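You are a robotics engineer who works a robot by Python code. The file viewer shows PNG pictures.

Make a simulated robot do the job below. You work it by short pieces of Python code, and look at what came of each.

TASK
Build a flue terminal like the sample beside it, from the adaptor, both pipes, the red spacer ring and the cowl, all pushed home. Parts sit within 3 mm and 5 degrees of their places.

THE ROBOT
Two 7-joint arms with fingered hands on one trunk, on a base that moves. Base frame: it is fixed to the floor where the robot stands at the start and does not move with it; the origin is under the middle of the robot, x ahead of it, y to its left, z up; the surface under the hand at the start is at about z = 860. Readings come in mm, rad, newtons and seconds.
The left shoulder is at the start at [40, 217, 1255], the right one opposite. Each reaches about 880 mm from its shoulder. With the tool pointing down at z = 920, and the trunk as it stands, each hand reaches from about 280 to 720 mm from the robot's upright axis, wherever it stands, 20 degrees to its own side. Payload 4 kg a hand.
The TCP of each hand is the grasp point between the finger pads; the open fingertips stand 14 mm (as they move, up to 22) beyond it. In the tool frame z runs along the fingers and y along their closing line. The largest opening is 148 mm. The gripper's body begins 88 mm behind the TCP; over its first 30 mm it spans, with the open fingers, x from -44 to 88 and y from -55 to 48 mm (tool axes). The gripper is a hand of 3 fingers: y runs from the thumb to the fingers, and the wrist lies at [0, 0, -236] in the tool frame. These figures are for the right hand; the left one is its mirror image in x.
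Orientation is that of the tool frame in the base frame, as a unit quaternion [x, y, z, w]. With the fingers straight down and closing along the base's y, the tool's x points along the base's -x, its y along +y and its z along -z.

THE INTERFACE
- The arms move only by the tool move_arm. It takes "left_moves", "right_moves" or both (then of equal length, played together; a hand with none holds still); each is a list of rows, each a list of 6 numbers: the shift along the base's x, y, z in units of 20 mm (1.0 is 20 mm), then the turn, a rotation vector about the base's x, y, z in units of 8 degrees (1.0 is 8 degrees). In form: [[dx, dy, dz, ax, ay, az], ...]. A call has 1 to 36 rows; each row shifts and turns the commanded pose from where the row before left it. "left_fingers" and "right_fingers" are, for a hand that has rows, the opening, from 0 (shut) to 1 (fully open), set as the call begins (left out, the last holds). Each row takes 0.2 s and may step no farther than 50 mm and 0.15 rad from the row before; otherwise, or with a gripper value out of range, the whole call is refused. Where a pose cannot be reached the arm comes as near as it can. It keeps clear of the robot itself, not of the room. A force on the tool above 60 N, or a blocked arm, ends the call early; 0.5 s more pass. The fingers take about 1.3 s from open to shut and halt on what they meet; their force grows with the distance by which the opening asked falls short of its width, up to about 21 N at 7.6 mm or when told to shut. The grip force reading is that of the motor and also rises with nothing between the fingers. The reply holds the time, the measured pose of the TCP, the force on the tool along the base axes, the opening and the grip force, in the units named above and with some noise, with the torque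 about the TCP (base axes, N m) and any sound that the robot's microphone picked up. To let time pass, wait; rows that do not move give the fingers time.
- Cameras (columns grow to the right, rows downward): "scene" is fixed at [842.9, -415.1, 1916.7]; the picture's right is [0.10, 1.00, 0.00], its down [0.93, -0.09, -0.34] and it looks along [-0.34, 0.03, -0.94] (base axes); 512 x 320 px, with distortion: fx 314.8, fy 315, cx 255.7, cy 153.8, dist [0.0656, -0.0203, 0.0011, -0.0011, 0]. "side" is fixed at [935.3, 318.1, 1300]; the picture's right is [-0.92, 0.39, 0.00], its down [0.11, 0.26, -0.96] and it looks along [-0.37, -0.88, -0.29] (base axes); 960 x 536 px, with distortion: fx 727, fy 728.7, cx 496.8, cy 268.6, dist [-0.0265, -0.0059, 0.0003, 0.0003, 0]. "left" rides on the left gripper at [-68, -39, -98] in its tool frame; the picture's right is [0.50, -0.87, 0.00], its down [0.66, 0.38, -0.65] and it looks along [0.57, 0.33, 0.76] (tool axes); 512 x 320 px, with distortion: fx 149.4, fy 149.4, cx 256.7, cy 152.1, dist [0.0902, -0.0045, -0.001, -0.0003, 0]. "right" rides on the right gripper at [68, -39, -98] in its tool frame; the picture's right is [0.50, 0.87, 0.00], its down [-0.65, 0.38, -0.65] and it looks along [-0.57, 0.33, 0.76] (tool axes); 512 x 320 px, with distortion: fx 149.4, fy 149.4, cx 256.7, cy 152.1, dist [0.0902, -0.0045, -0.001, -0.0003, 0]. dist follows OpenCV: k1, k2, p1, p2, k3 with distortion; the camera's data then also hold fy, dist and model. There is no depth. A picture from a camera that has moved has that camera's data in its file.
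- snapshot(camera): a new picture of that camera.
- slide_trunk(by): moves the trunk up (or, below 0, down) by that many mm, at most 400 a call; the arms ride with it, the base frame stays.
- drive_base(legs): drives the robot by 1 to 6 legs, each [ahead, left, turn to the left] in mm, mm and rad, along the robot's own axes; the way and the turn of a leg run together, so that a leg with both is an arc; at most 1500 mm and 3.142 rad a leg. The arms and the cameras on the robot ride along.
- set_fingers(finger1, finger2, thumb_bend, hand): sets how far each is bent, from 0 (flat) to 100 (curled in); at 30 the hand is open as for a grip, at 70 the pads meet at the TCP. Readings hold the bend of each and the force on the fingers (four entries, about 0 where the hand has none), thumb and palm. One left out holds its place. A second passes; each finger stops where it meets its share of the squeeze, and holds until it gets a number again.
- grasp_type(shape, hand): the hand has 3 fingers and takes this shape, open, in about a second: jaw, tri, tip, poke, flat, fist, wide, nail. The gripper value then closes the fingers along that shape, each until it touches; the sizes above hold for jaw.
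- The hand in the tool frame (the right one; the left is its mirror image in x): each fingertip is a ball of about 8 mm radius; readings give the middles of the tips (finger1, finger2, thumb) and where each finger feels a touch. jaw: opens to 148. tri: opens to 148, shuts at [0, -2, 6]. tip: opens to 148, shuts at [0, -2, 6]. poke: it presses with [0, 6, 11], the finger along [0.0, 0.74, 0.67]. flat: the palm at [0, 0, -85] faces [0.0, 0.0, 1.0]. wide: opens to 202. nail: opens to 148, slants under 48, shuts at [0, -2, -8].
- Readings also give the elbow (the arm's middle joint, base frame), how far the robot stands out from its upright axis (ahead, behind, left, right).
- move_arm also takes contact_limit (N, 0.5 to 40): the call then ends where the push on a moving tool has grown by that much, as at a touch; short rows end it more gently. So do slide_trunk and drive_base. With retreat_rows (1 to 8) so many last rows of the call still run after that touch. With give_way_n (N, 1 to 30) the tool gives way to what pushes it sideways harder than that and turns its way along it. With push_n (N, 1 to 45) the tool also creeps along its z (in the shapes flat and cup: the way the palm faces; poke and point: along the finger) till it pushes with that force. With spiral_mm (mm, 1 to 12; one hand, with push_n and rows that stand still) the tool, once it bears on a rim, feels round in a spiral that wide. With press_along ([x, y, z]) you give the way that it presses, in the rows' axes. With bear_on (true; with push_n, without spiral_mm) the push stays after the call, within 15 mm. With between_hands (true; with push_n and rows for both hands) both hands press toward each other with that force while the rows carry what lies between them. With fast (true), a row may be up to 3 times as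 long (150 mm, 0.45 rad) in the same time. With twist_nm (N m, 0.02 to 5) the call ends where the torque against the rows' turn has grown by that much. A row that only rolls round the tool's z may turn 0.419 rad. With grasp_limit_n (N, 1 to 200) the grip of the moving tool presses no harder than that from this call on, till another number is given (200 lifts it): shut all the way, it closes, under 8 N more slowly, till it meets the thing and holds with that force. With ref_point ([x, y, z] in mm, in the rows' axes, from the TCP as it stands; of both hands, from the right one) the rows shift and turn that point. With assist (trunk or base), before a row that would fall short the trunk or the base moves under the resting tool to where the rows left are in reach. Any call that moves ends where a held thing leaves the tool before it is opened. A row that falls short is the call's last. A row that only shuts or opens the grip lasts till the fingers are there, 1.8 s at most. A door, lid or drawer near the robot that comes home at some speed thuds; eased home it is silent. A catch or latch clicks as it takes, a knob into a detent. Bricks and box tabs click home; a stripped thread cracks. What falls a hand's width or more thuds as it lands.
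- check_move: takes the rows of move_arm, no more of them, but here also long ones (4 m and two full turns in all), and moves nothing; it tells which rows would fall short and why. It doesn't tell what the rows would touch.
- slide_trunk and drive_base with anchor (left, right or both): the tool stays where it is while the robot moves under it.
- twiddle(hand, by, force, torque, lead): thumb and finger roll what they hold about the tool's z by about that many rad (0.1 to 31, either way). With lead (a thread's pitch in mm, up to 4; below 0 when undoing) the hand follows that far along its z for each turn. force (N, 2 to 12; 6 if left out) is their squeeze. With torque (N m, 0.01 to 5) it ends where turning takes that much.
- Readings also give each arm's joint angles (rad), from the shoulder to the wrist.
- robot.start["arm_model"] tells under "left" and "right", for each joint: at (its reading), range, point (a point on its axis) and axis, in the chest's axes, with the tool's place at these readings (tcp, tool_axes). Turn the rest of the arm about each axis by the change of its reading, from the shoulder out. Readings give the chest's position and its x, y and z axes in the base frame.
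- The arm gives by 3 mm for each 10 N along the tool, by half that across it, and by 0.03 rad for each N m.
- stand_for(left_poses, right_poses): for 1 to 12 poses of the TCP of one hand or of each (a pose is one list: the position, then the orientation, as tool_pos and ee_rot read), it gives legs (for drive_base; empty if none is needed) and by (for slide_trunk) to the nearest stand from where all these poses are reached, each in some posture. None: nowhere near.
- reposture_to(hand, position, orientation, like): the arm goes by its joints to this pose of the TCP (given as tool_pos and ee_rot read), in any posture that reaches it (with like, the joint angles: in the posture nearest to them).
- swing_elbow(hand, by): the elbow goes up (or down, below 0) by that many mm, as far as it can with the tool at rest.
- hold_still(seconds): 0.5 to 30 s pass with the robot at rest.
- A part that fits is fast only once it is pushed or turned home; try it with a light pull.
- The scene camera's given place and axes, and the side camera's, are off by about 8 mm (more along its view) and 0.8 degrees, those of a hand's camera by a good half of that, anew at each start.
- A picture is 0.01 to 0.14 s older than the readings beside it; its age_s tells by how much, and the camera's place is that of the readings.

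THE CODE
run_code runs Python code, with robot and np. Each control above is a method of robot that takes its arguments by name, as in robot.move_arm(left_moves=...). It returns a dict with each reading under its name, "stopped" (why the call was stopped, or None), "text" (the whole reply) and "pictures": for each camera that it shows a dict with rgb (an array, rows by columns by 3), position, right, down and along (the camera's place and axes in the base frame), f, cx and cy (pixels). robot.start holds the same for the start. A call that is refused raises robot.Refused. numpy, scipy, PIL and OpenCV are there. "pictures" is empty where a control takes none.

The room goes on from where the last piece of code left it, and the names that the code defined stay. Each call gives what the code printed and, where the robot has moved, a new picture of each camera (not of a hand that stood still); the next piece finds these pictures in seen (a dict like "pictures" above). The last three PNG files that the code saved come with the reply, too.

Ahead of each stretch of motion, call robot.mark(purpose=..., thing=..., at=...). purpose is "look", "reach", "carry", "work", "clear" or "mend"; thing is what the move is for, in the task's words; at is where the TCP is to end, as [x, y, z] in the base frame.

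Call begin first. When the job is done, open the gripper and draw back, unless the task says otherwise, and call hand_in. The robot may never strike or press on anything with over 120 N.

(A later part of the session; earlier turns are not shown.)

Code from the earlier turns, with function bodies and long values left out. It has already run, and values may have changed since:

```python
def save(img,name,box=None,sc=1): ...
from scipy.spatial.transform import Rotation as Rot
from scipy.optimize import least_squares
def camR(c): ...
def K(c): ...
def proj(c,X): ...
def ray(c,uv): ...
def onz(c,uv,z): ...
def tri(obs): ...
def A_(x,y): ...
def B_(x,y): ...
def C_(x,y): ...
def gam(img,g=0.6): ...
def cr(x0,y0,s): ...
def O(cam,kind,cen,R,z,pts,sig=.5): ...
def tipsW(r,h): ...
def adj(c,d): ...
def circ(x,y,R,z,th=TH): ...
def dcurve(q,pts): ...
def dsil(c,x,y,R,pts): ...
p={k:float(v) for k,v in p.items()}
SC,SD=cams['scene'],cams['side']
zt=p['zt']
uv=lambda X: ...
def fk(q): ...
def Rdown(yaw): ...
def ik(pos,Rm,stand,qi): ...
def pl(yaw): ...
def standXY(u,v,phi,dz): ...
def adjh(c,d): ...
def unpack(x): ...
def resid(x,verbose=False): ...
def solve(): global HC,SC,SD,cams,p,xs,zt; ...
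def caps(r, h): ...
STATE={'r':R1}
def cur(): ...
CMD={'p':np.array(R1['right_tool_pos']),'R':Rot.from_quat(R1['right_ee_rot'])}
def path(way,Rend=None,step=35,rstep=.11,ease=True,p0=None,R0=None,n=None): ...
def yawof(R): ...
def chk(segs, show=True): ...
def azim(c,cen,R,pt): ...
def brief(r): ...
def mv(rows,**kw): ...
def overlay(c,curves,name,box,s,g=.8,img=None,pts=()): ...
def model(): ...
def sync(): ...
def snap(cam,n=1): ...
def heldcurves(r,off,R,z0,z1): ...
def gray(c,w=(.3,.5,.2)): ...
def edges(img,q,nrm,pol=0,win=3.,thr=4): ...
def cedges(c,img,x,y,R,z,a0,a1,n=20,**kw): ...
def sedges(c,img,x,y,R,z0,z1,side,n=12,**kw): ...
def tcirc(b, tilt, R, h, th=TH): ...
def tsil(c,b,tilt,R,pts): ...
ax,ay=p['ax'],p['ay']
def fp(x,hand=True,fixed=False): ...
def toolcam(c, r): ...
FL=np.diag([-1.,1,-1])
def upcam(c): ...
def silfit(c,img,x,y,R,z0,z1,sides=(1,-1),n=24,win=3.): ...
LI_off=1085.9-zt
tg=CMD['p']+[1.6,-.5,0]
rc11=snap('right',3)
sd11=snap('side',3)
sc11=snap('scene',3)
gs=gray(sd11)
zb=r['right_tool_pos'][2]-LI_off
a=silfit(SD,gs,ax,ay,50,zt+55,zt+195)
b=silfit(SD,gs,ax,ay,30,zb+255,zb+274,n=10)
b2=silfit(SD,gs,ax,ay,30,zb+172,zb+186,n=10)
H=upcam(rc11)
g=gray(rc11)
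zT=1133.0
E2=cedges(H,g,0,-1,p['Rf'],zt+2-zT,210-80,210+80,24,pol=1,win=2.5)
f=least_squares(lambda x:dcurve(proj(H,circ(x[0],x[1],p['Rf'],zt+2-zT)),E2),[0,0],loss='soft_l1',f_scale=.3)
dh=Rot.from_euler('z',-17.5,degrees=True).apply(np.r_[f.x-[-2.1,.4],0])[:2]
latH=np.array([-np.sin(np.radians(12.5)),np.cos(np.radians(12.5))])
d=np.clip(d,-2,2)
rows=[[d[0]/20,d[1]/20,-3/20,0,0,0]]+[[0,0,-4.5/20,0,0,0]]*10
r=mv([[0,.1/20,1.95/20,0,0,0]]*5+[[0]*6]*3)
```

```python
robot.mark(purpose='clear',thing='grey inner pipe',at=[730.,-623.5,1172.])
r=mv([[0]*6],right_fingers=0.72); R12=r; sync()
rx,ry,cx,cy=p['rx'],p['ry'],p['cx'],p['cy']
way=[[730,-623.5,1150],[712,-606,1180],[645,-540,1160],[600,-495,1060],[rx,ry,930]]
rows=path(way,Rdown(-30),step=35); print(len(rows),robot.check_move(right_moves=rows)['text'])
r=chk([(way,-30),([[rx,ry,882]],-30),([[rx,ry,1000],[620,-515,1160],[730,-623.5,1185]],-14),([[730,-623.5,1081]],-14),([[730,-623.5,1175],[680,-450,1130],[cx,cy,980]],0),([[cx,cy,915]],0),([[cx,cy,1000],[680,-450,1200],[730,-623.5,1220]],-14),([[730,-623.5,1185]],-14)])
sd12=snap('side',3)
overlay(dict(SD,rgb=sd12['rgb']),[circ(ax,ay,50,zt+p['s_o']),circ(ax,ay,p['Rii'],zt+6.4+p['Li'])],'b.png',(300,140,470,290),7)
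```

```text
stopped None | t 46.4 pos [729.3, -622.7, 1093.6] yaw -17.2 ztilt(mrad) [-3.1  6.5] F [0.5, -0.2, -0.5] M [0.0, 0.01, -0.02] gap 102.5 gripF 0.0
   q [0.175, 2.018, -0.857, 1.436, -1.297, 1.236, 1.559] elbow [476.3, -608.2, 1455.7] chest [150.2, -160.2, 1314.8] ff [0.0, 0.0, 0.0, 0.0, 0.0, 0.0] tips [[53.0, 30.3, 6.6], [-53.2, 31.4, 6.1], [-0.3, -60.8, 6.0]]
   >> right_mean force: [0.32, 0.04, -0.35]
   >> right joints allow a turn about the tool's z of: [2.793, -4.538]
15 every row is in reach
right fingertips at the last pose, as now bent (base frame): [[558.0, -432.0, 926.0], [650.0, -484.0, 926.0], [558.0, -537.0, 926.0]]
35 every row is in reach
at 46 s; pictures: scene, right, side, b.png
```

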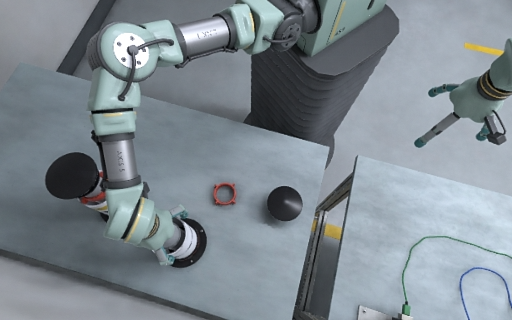

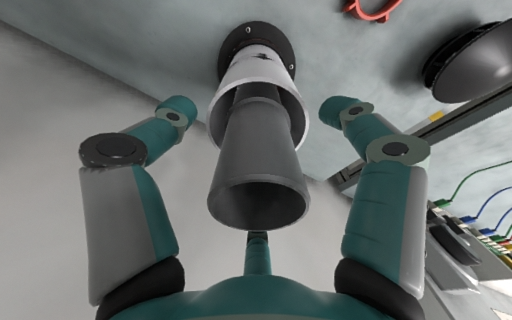

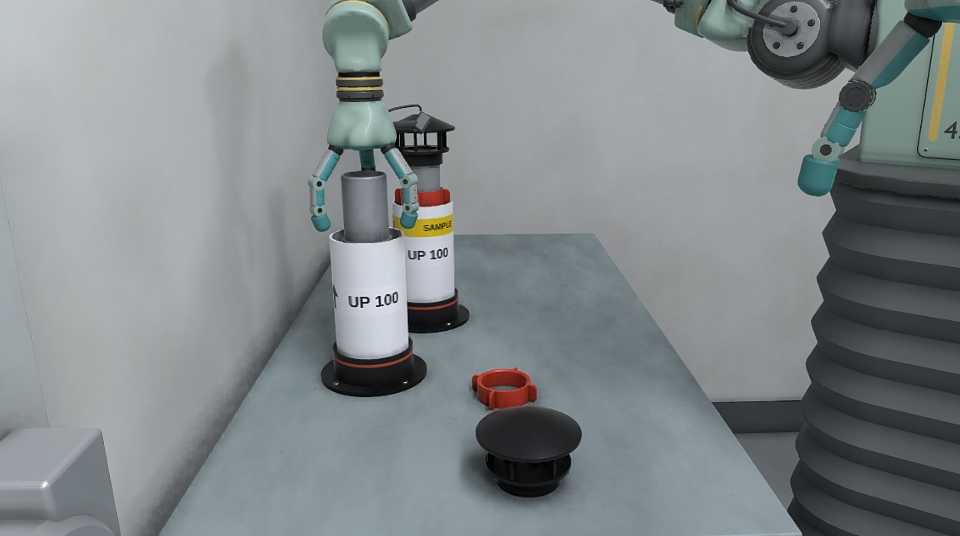

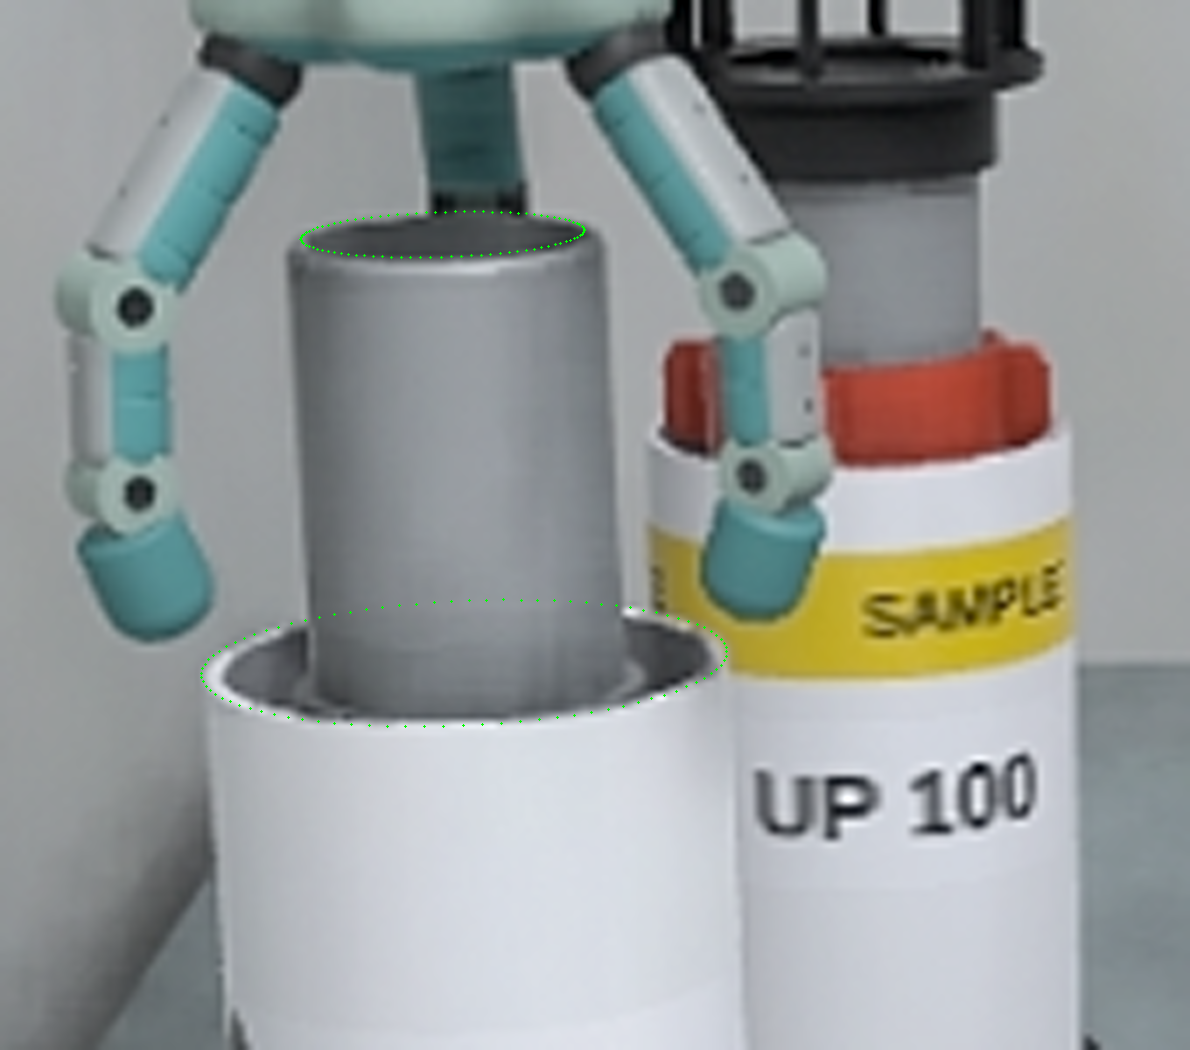

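```python
CMD['p']=np.array([729.6,-623.,1093.6]); CMD['R']=Rot.from_rotvec([-.003,-.0015,0])*CMD['R']; print(CMD['R'].as_matrix()[:2,2]*1000)
way=[[730,-623.5,1150],[712,-606,1180],[645,-540,1160],[600,-495,1060],[rx+.5,ry+1,925]]
robot.mark(purpose='reach',thing='red spacer ring',at=[rx,ry,882.])
r=mv(path(way,Rdown(-30),step=35)); R13=r
rc13=snap('right',3); sd13=snap('side',3); sc13=snap('scene',3)
H=upcam(rc13); zr=zt+p['hr']-r['right_tool_pos'][2]
overlay(H,[circ(0,0,30.3,zr),circ(0,0,36,zr)],'a.png',(170,50,350,190),7)
save(gam(sd13['rgb'],.9),'b.png',(420,230,600,430),6)
```

```text
[-1.55  3.53]
stopped None | t 49.9 pos [585.6, -481.7, 927.0] yaw -30.0 ztilt(mrad) [-6.8 -2.3] F [0.0, -0.3, 0.8] M [0.01, 0.03, 0.02] gap 102.5 gripF 0.1
   q [0.269, 1.824, -1.168, 2.164, -2.135, 0.826, 3.018] elbow [487.4, -626.6, 1383.7] chest [149.5, -158.5, 1317.4] ff [0.2, 0.0, 0.0, 0.1, 0.0, 0.0] tips [[53.0, 30.3, 6.6], [-53.2, 31.4, 6.1], [-0.3, -60.8, 6.0]]
   >> right joints allow a turn about the tool's z of: [0.0, -6.283]
at 50 s; pictures: scene, right, side, a.png, b.png
```

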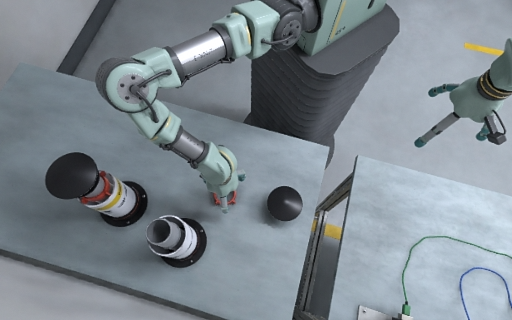

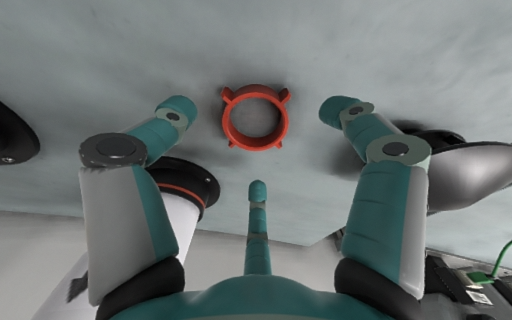

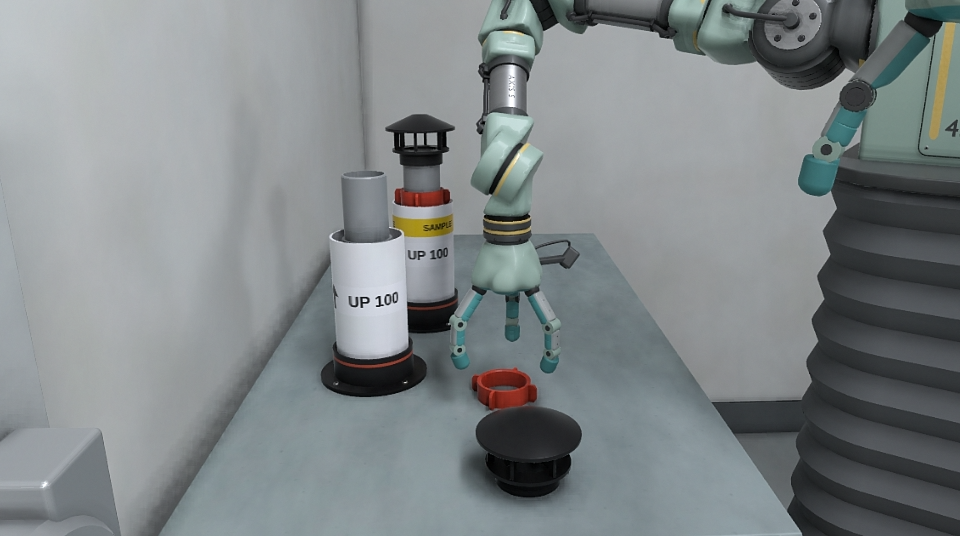

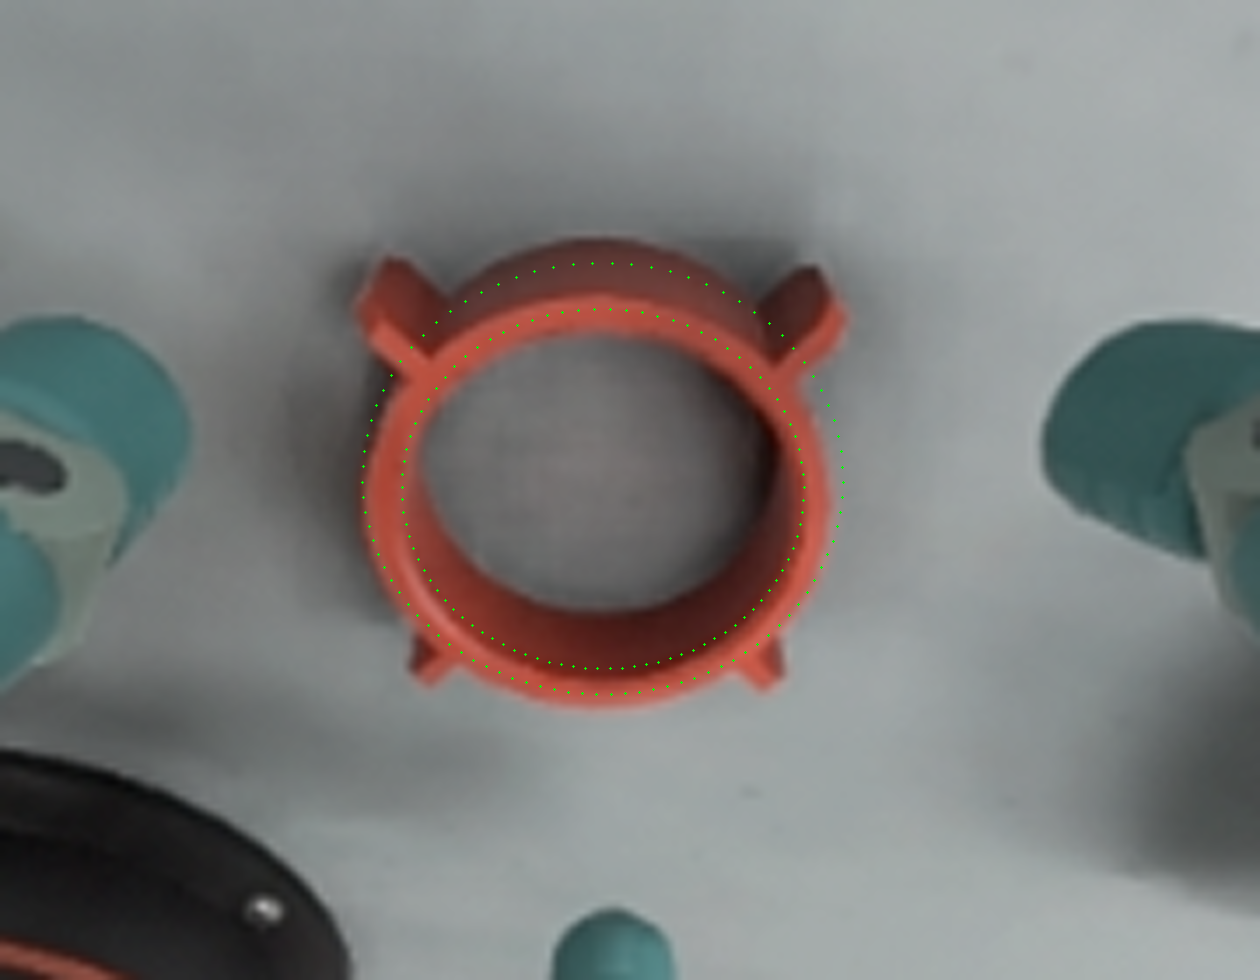

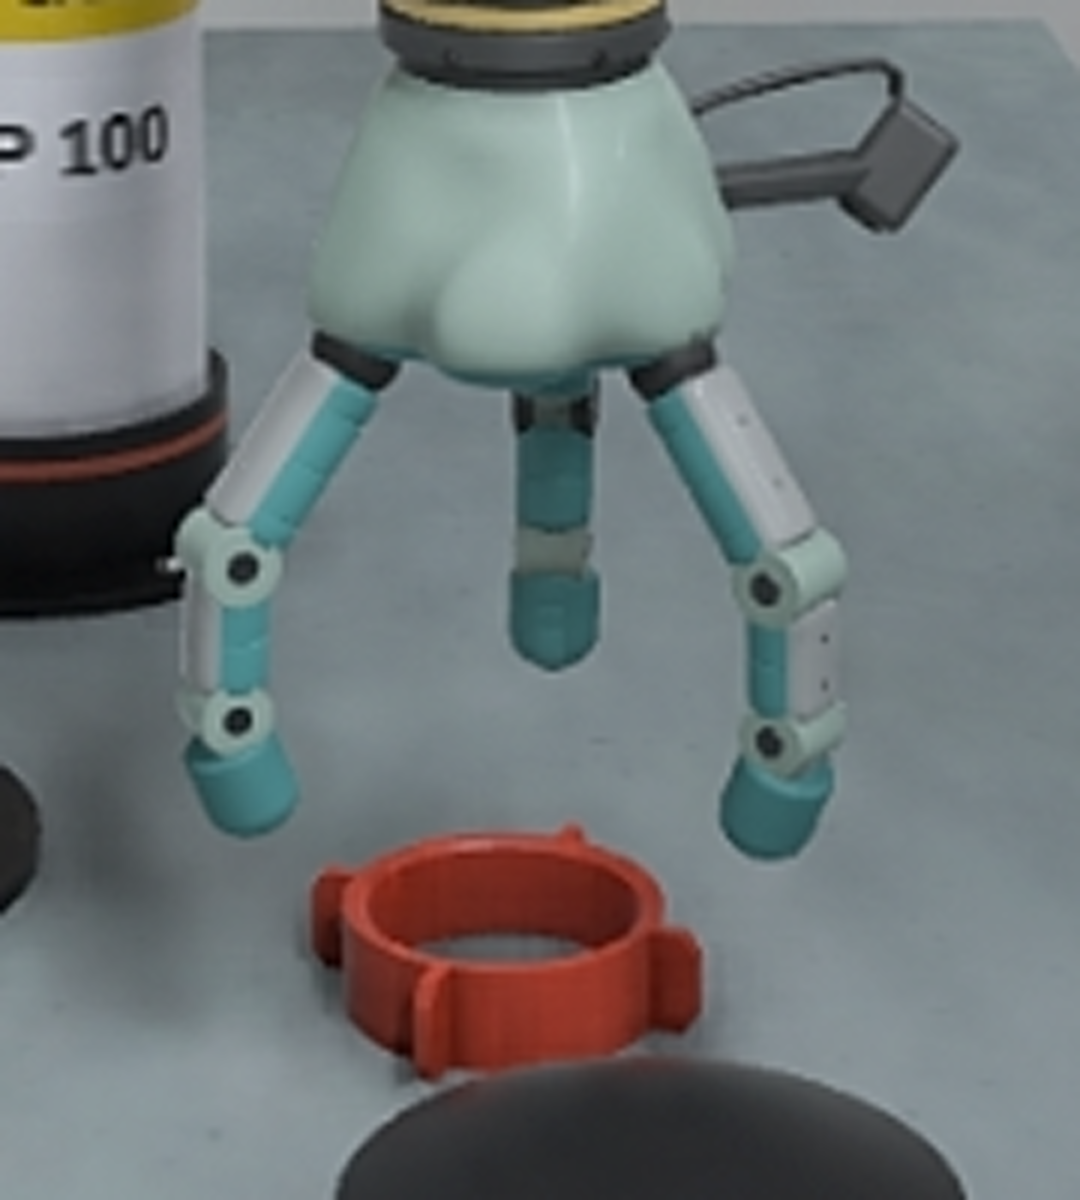

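```python
red=lambda c:gray(c,(1,-.5,-.5))
g=red(rc13)
E=np.concatenate([cedges(H,g,3,1,36,zr,a0,a1,6,pol=-1,win=3) for a0,a1 in ((5,55),(90,135),(-75,-30))])
f=least_squares(lambda x:np.r_[dcurve(proj(H,circ(x[0],x[1],x[3],x[2])),E),(x[3]-36)*1,(x[2]-zr)*.5],[3,1,zr,36],loss='soft_l1',f_scale=.3); print(f.x,zr,f.fun.std())
g2=gray(rc13,(1,0,0))
E2=cedges(H,g2,3,1,36,zr,210-30,210+30,8,pol=-1,win=2); E3=cedges(H,g,3,1,30.3,zr,210-50,210+50,10,pol=1,win=2)
f=least_squares(lambda x:np.r_[dcurve(proj(H,circ(x[0],x[1],x[3],x[2])),np.r_[E,E2]),dcurve(proj(H,circ(x[0],x[1],x[4],x[2])),E3),(x[3]-36)*1,(x[2]-zr)*.5],[3,1,zr,36,30.5],loss='soft_l1',f_scale=.3); print(f.x,zr,f.fun.std())
k=cr(170,50,7); L=onz(H,k((374,335),(832,337),(425,680),(770,684)),f.x[2])-np.r_[f.x[:2],0]; print('lugs',np.degrees(np.arctan2(L[:,1],L[:,0]))-30,np.linalg.norm(L[:,:2],axis=1))
ringW=np.array(r['right_tool_pos'] if 'right_tool_pos' in r else R13['right_tool_pos'])+Rot.from_quat(R13['right_ee_rot']).apply(FL@f.x[:3]); print(ringW,rx,ry,zt+p['hr'])
overlay(H,[circ(*f.x[:2],36,f.x[2])],'a.png',(200,70,310,165),10,pts=np.r_[E,E2,E3])
sync(); tg=np.array([ringW[0],ringW[1]+.5,zt+21.2])
rows=path([tg],Rdown(0),step=15); print(len(rows),robot.check_move(right_moves=rows)['text'])
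```

```text
[  3.64   1.27 -43.99  35.58] -43.723621102833135 0.13706976038381194
[  3.62   1.26 -43.99  35.57  30.9 ] -43.723621102833135 0.14290882313833245
lugs [-135.33  133.53  -45.89   44.54] [42.55 43.66 42.12 42.43]
[ 589.06 -482.52  882.98] 588.6990407449582 -484.0135189881635 883.2763788971669
7 every row is in reach
right fingertips at the last pose, as now bent (base frame): [[539.0, -453.0, 876.0], [645.0, -453.0, 876.0], [592.0, -544.0, 876.0]]
at 50 s; pictures: scene, side, a.png
```

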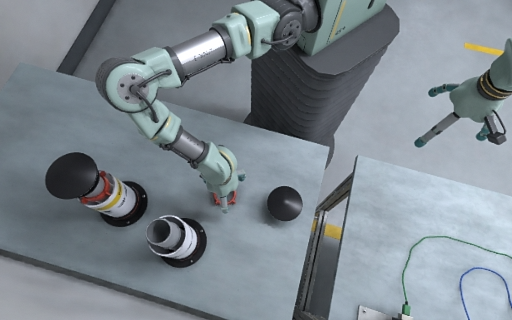

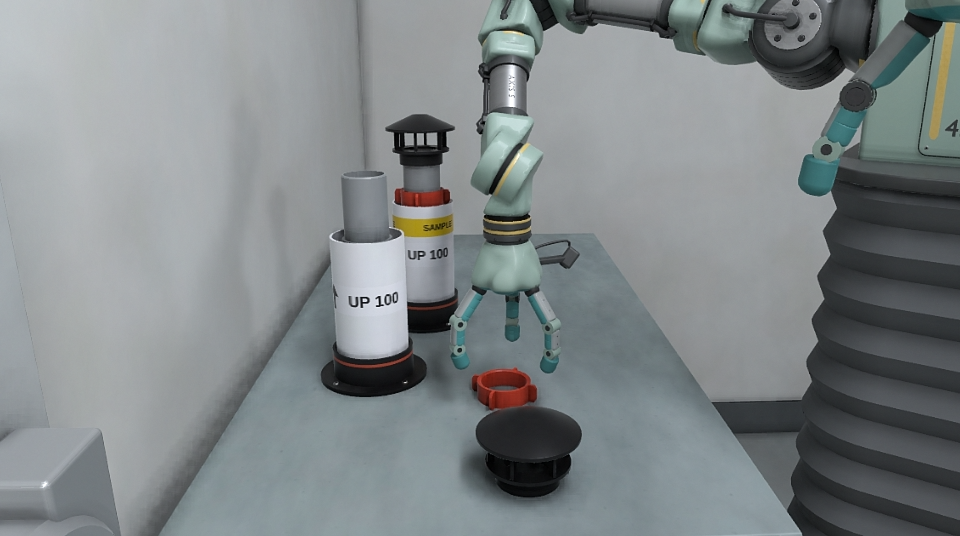

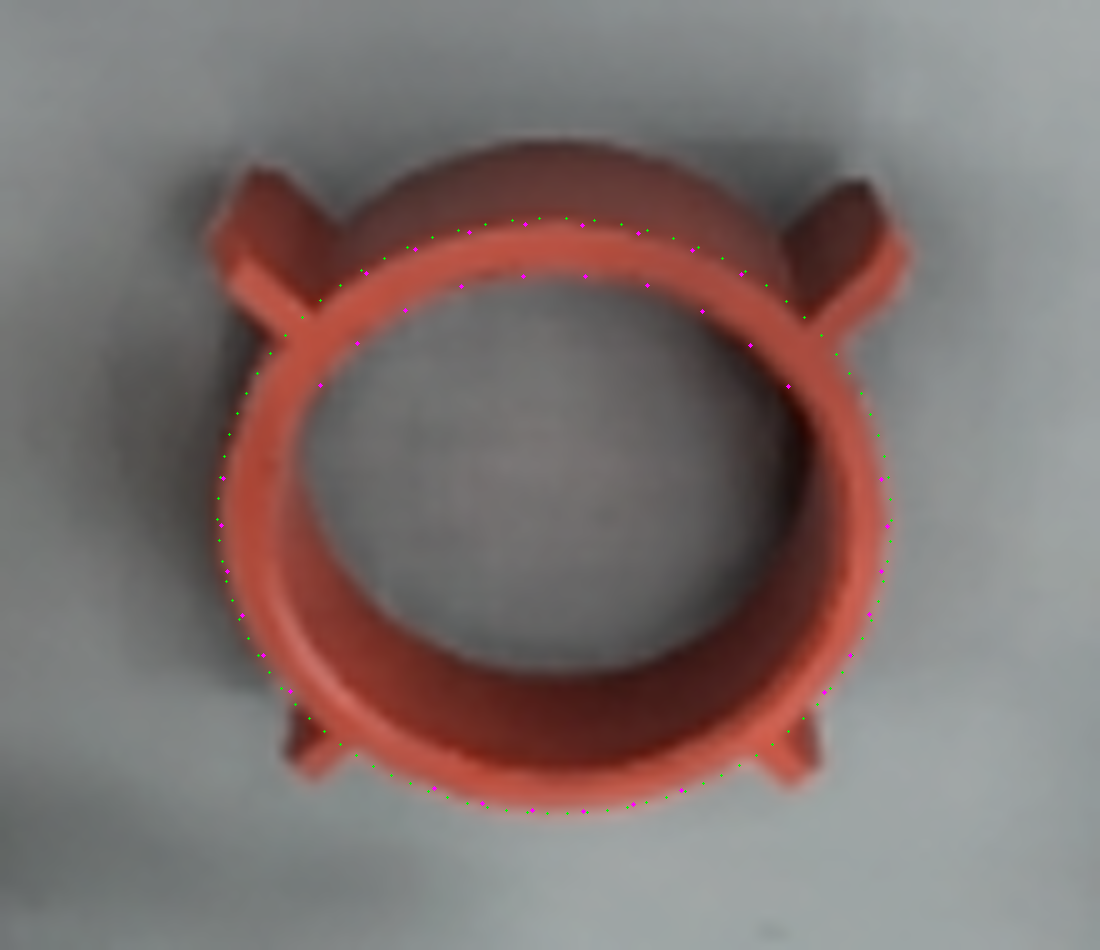

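```python
def predicted(rows):
    c=robot.check_move(right_moves=rows); T=np.array(c['right fingertips at the last pose, as now bent (base frame)']); return T,c['text'].split('\n')[0]
def aim(way,Rend,**kw):
    # rows that end at way[-1] by the controller's own reckoning
    rows=path(way,Rend,**kw); T,t=predicted(rows); tips=np.array(STATE['r']['right_fingertips'])
    err=(T-Rend.apply(tips)).mean(0)-np.array(way[-1]); print('offset',err,t)
    CMD['p']=CMD['p']+err; return path(way,Rend,**kw)
CMD['R']=Rot.from_rotvec([.001,-.003,0])*CMD['R']; print(CMD['R'].as_matrix()[:2,2]*1000)
rows=aim([tg],Rdown(-.8),step=15)
r=mv(rows,right_fingers=0.7); R14=r
rc14=snap('right',3); H=upcam(rc14); zr=zt+p['hr']-r['right_tool_pos'][2]
overlay(H,[circ(0,0,30.9,zr),circ(0,0,35.6,zr)],'a.png',(160,60,360,210),6)
```

```text
[-3.83 -1.31]
offset [ 2.44 -1.61  0.47] every row is in reach
stopped None | t 51.8 pos [589.5, -481.9, 881.1] yaw -0.8 ztilt(mrad) [2. 2.] F [0.3, -0.2, -0.1] M [-0.01, -0.04, -0.01] gap 105.3 gripF 0.1
   q [0.18, 1.716, -1.15, 2.073, -2.229, 0.777, 2.581] elbow [497.7, -623.9, 1346.9] chest [149.7, -158.6, 1317.3] ff [0.0, 0.0, 0.1, 0.1, 0.0, 0.1] tips [[52.4, 29.9, 6.2], [-52.4, 30.6, 5.5], [-0.2, -59.7, 6.0]]
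   >> right joints allow a turn about the tool's z of: [0.349, -6.283]
at 52 s; pictures: scene, right, side, a.png
```

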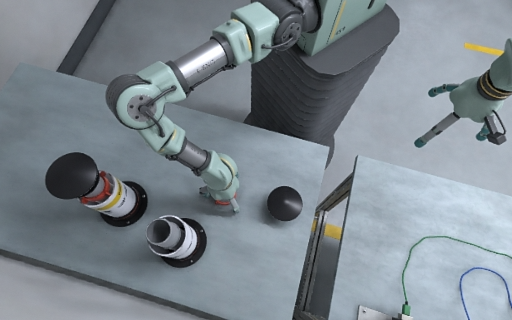

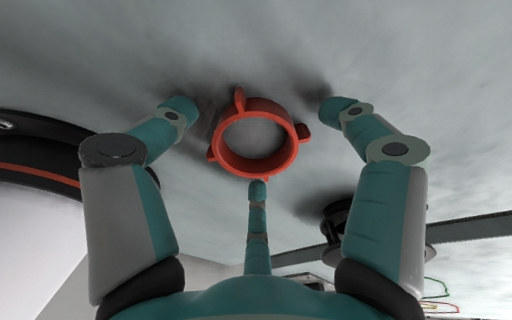

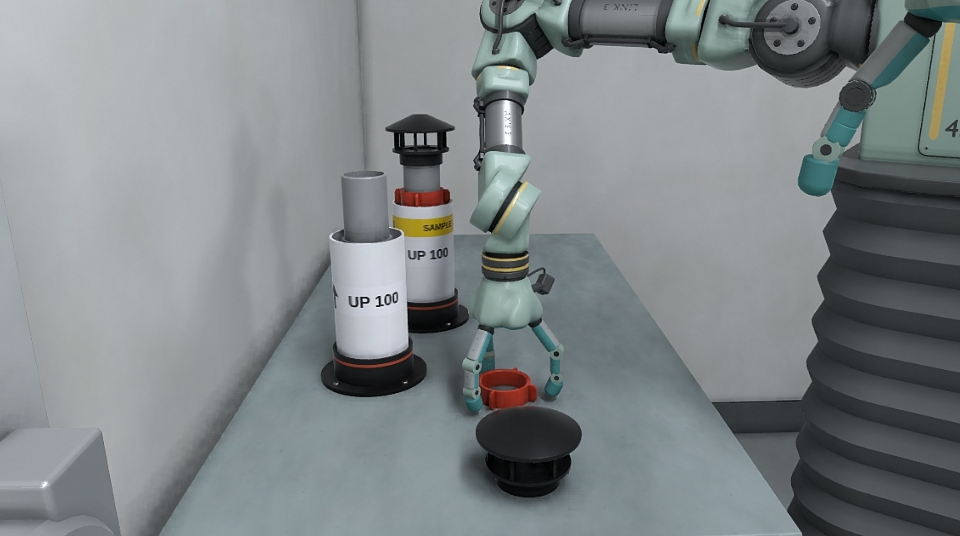

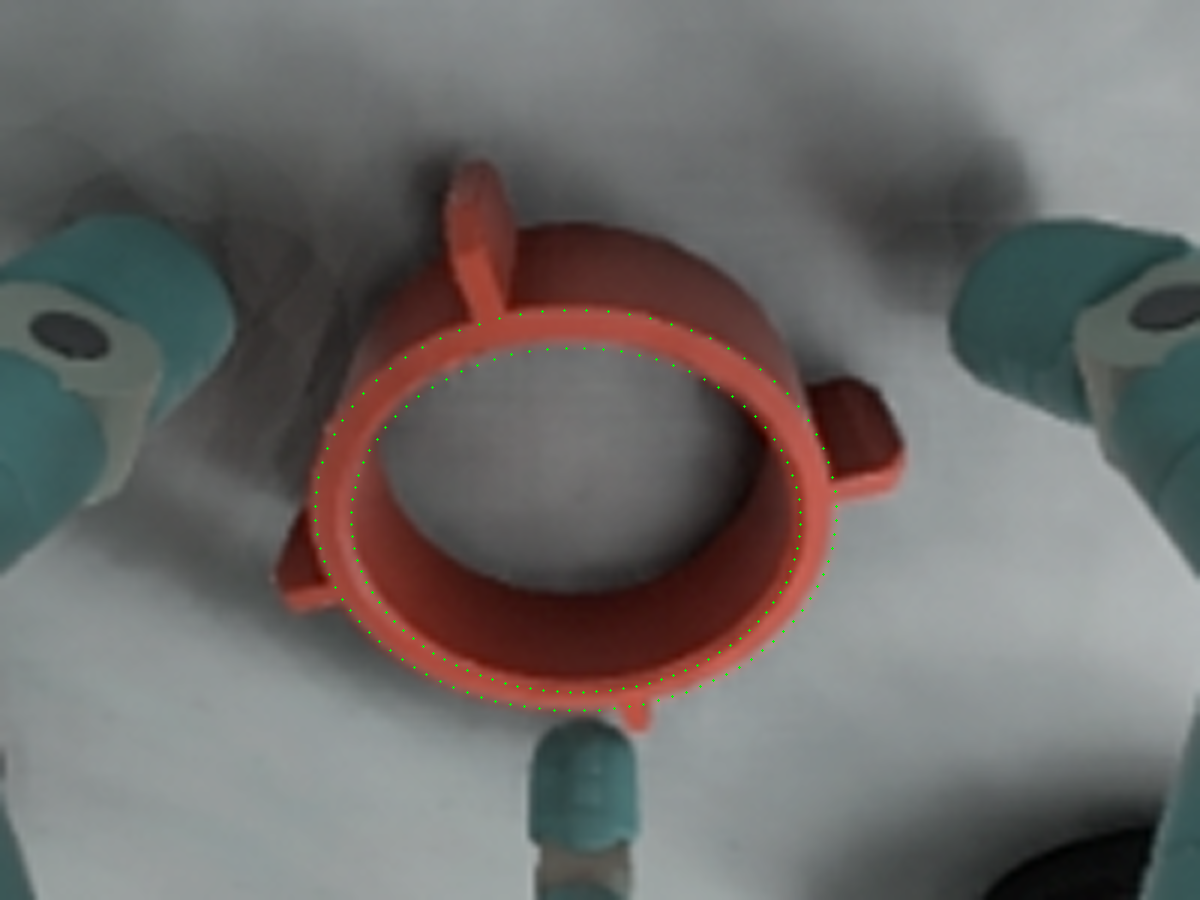

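```python
r=mv([[0]*6],right_fingers=0.0); R15=r
rc15=snap('right',3); H=upcam(rc15); sd15=snap('side',3)
overlay(H,[circ(0,0,30.9,zr),circ(0,0,35.6,zr)],'a.png',(160,60,360,210),6)
save(gam(sd15['rgb'],.9),'b.png',(440,300,590,430),7)
```

```text
stopped None | t 54.1 pos [589.5, -482.1, 881.0] yaw -0.8 ztilt(mrad) [4. 2.] F [-0.7, -0.1, 0.2] M [0.01, -0.01, 0.04] gap 64.5 gripF 20.8
   q [0.18, 1.716, -1.152, 2.073, -2.231, 0.777, 2.581] elbow [497.7, -623.9, 1346.9] chest [149.7, -158.6, 1317.3] ff [19.9, 18.7, 0.0, 0.1, 19.5, 0.0] tips [[34.2, 20.0, 5.8], [-33.5, 19.6, 6.2], [-0.1, -40.0, 5.2]]
   >> right_mean force: [0.09, 0.21, 0.08]
   >> right_touch: [[30.2, 16.4, 5.9], [-29.4, 17.7, 6.0], [1.2, -35.1, 4.8]]
   >> right joints allow a turn about the tool's z of: [0.349, -6.283]
at 54 s; pictures: scene, right, side, a.png, b.png
```

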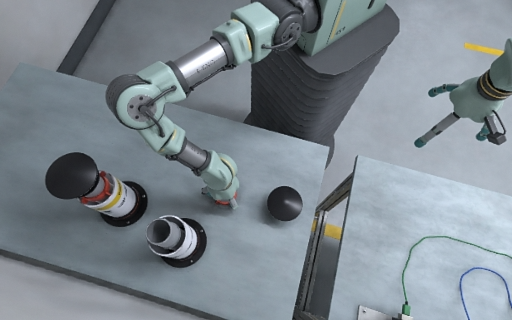

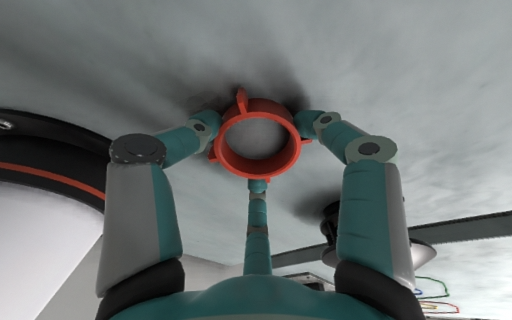

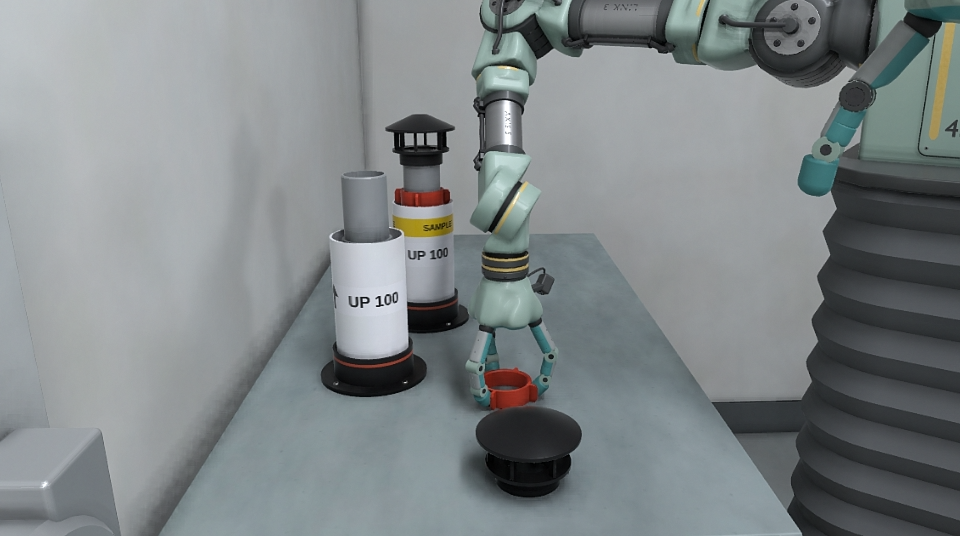

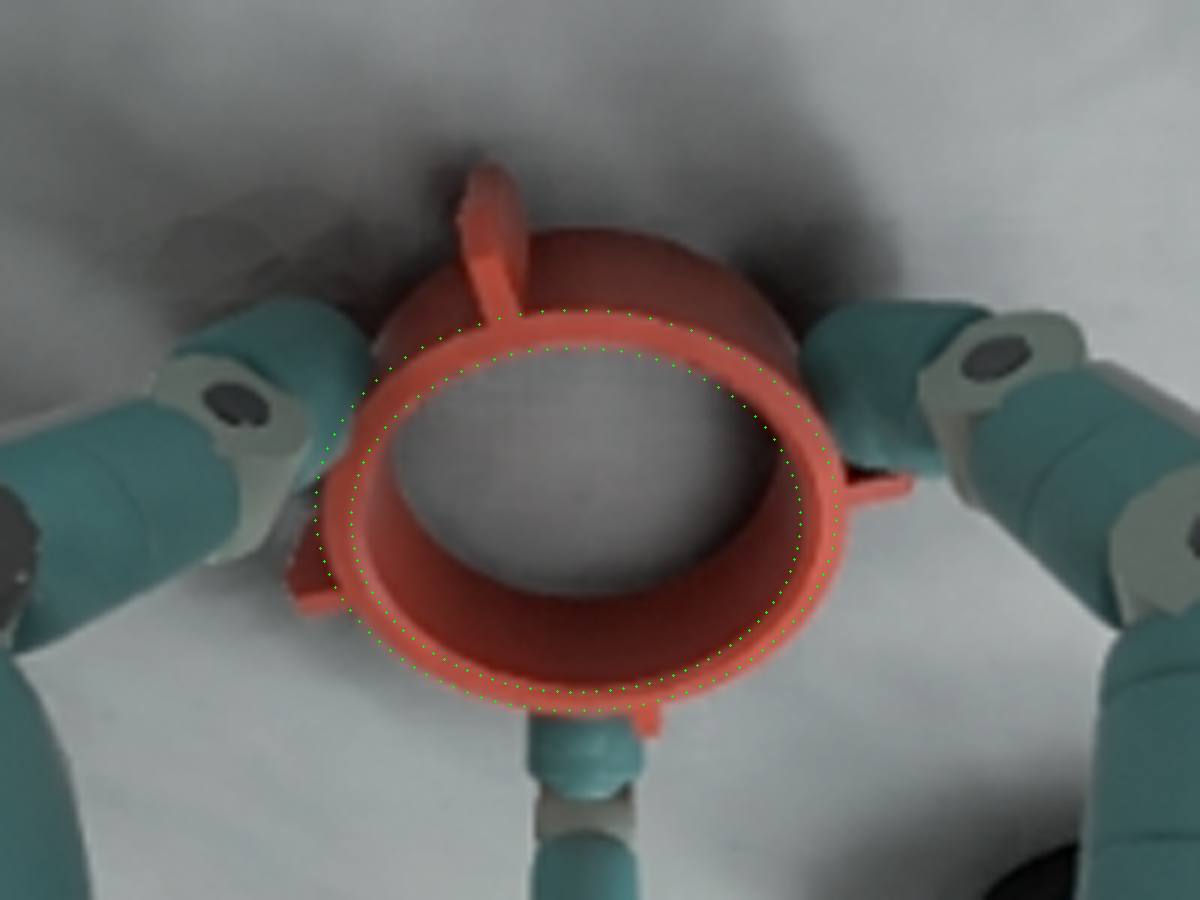

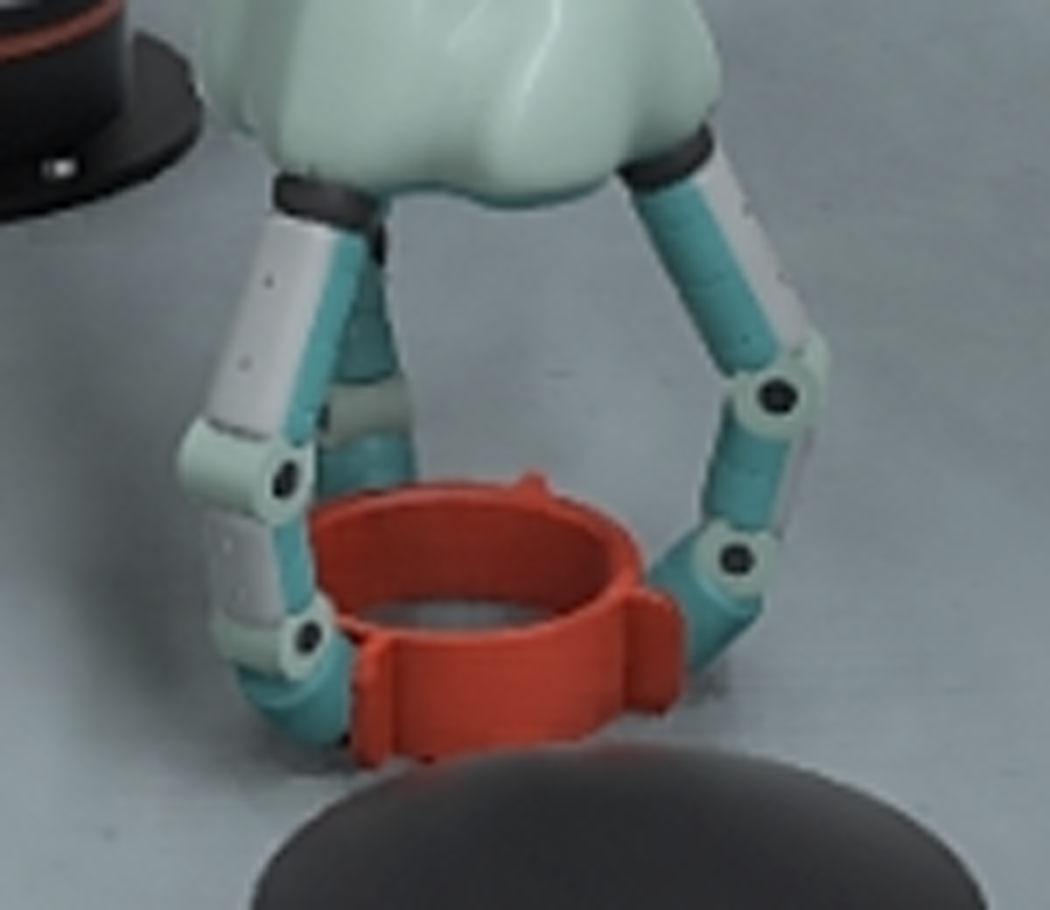

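```python
LR_off=881.1-zt
CMD['p']=np.array([589.5,-482.,881.1]); CMD['R']=Rot.from_rotvec([-.001,.002,0])*Rot.from_quat(r['right_ee_rot']); print(CMD['R'].as_matrix()[:2,2]*1000)
ZI=zt+6.4+p['Li']
tgt=np.array([730.2,-624.4,ZI+11+LR_off])
way=[[590,-483,960],[603,-496,1085],[655,-548,1178],[698,-592,1188],tgt]
rows=aim(way,Rdown(15.7),step=34)
robot.mark(purpose='carry',thing='red spacer ring',at=[730.2,-624.4,float(zt+199.8+LR_off)])
r=mv(rows); R16=r
rc16=snap('right',3); H=upcam(rc16); sd16=snap('side',3)
zi=ZI-r['right_tool_pos'][2]
overlay(H,[circ(0,0,26.5,zi),circ(0,0,50,zi-82.5)],'a.png',(180,40,340,200),7)
save(gam(sd16['rgb'],.9),'b.png',(300,100,430,260),7)
```

```text
[2.01 0.97]
offset [0.29 0.25 0.38] every row is in reach
stopped None | t 57.7 pos [728.0, -624.7, 1178.9] yaw 15.6 ztilt(mrad) [2.  0.3] F [0.7, 0.2, 0.2] M [0.01, 0.01, -0.05] gap 64.2 gripF 21.2
   q [0.195, 2.136, -0.78, 1.398, -1.295, 1.433, 0.873] elbow [457.2, -596.0, 1499.6] chest [149.9, -158.8, 1317.3] ff [19.9, 18.3, 0.0, 0.0, 18.6, 0.1] tips [[33.5, 18.4, 5.6], [-33.5, 19.6, 6.2], [-0.1, -40.0, 5.2]]
   >> right_touch: [[29.6, 16.6, 5.6], [-29.4, 19.2, 6.0], [0.6, -35.8, 4.6]]
   >> right joints allow a turn about the tool's z of: [3.142, -3.84]
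at 58 s; pictures: scene, right, side, a.png, b.png
```

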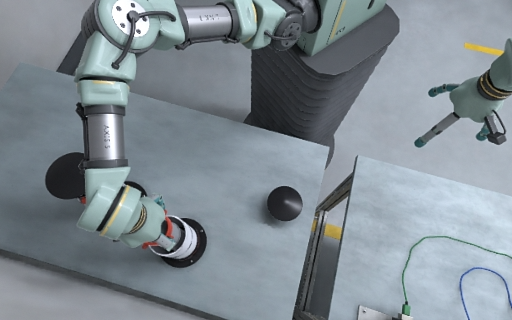

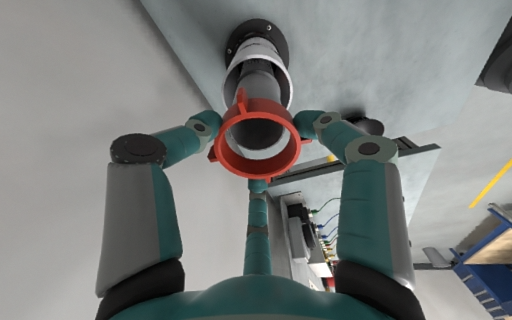

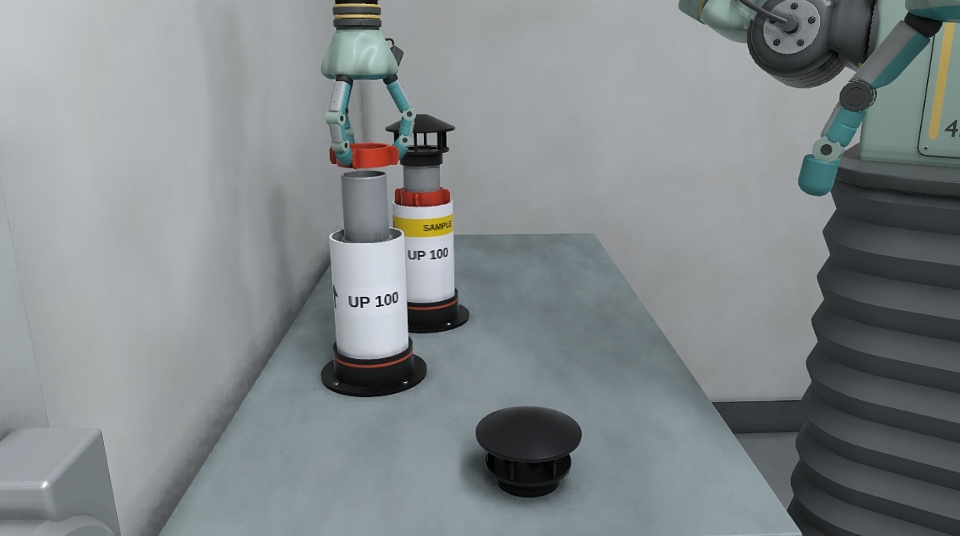

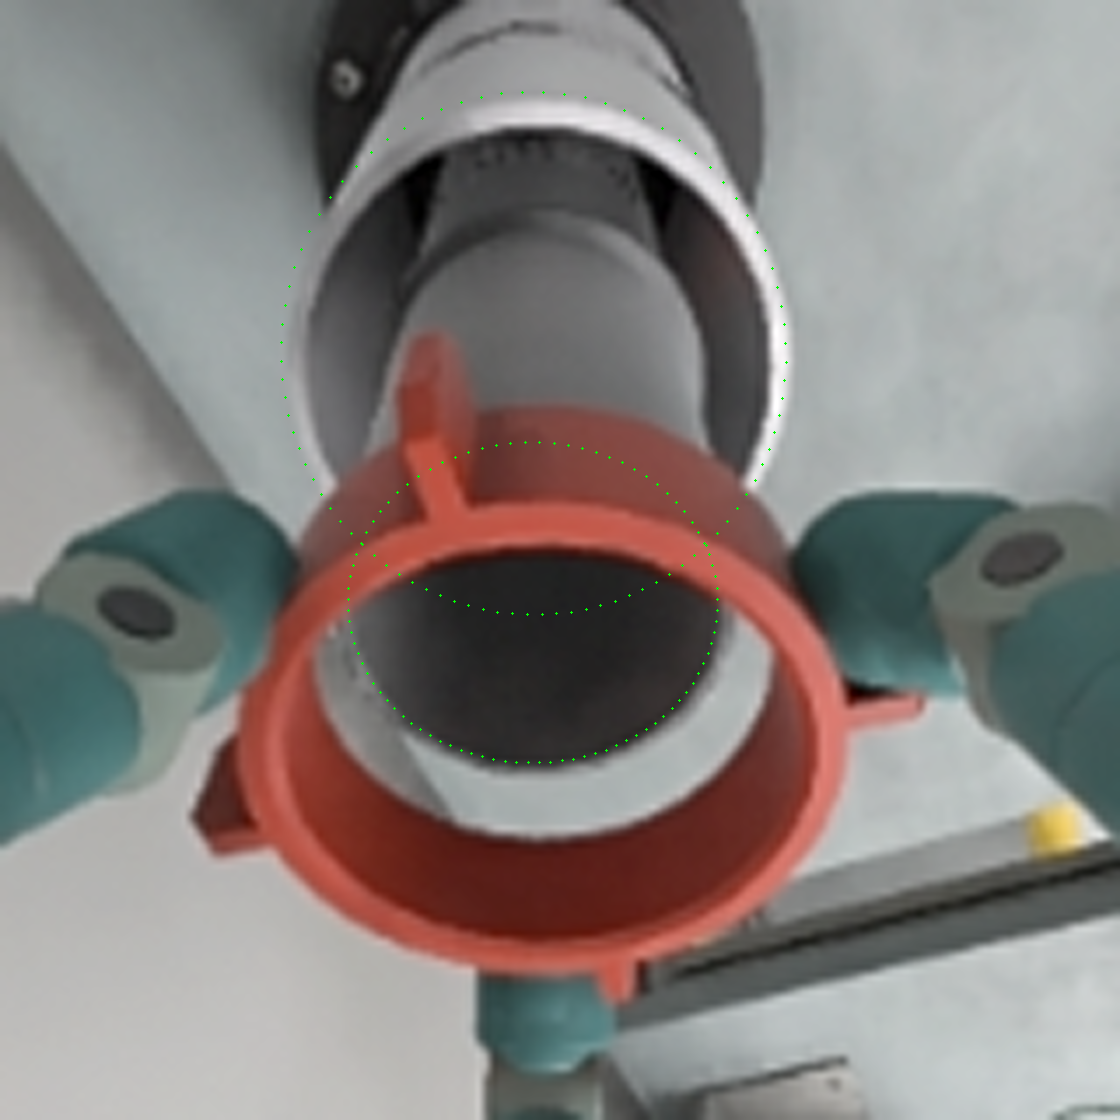

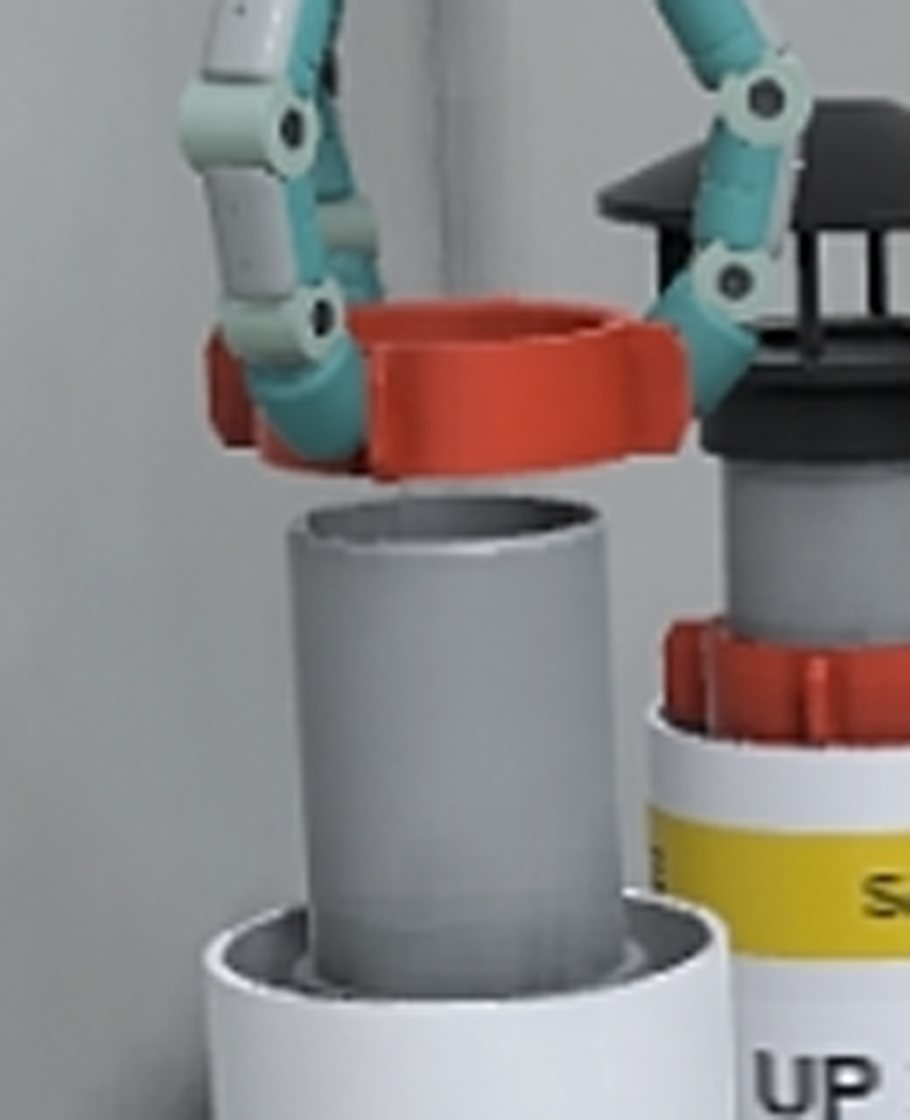

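```python
robot.mark(purpose='work',thing='red spacer ring',at=[729.5,-624.4,float(zt+199.8+LR_off)])
rows=[[1.1/20,.2/20,-4/20,0,0,0]]+[[0,0,-4.9/20,0,0,0]]*20
r=mv(rows,contact_limit=10); R17=r
print('ring foot above table',r['right_tool_pos'][2]-LR_off-zt)
sd17=snap('side',3)
overlay(dict(SD,rgb=sd17['rgb']),[circ(ax,ay,36,zt+p['s_r'])],'b.png',(300,140,470,290),7)
```

```text
stopped None | t 62.3 pos [733.6, -623.5, 1081.2] yaw 15.5 ztilt(mrad) [ 4.5 -3.4] F [-0.3, -0.7, 7.3] M [-0.01, 0.14, -0.02] gap 64.3 gripF 20.7
   q [0.18, 1.981, -0.857, 1.429, -1.339, 1.216, 1.019] elbow [479.2, -611.1, 1443.1] chest [148.7, -158.3, 1316.9] ff [21.6, 18.5, 0.0, 0.0, 19.2, 0.1] tips [[35.1, 18.8, 5.1], [-33.2, 20.6, 5.6], [-0.1, -40.0, 5.2]]
   >> right_touch: [[30.7, 16.8, 4.8], [-28.6, 18.6, 4.7], [1.3, -35.0, 4.9]]
   >> right joints allow a turn about the tool's z of: [3.316, -4.014]
ring foot above table 200.0999999999999
at 62 s; pictures: scene, right, side, b.png
```

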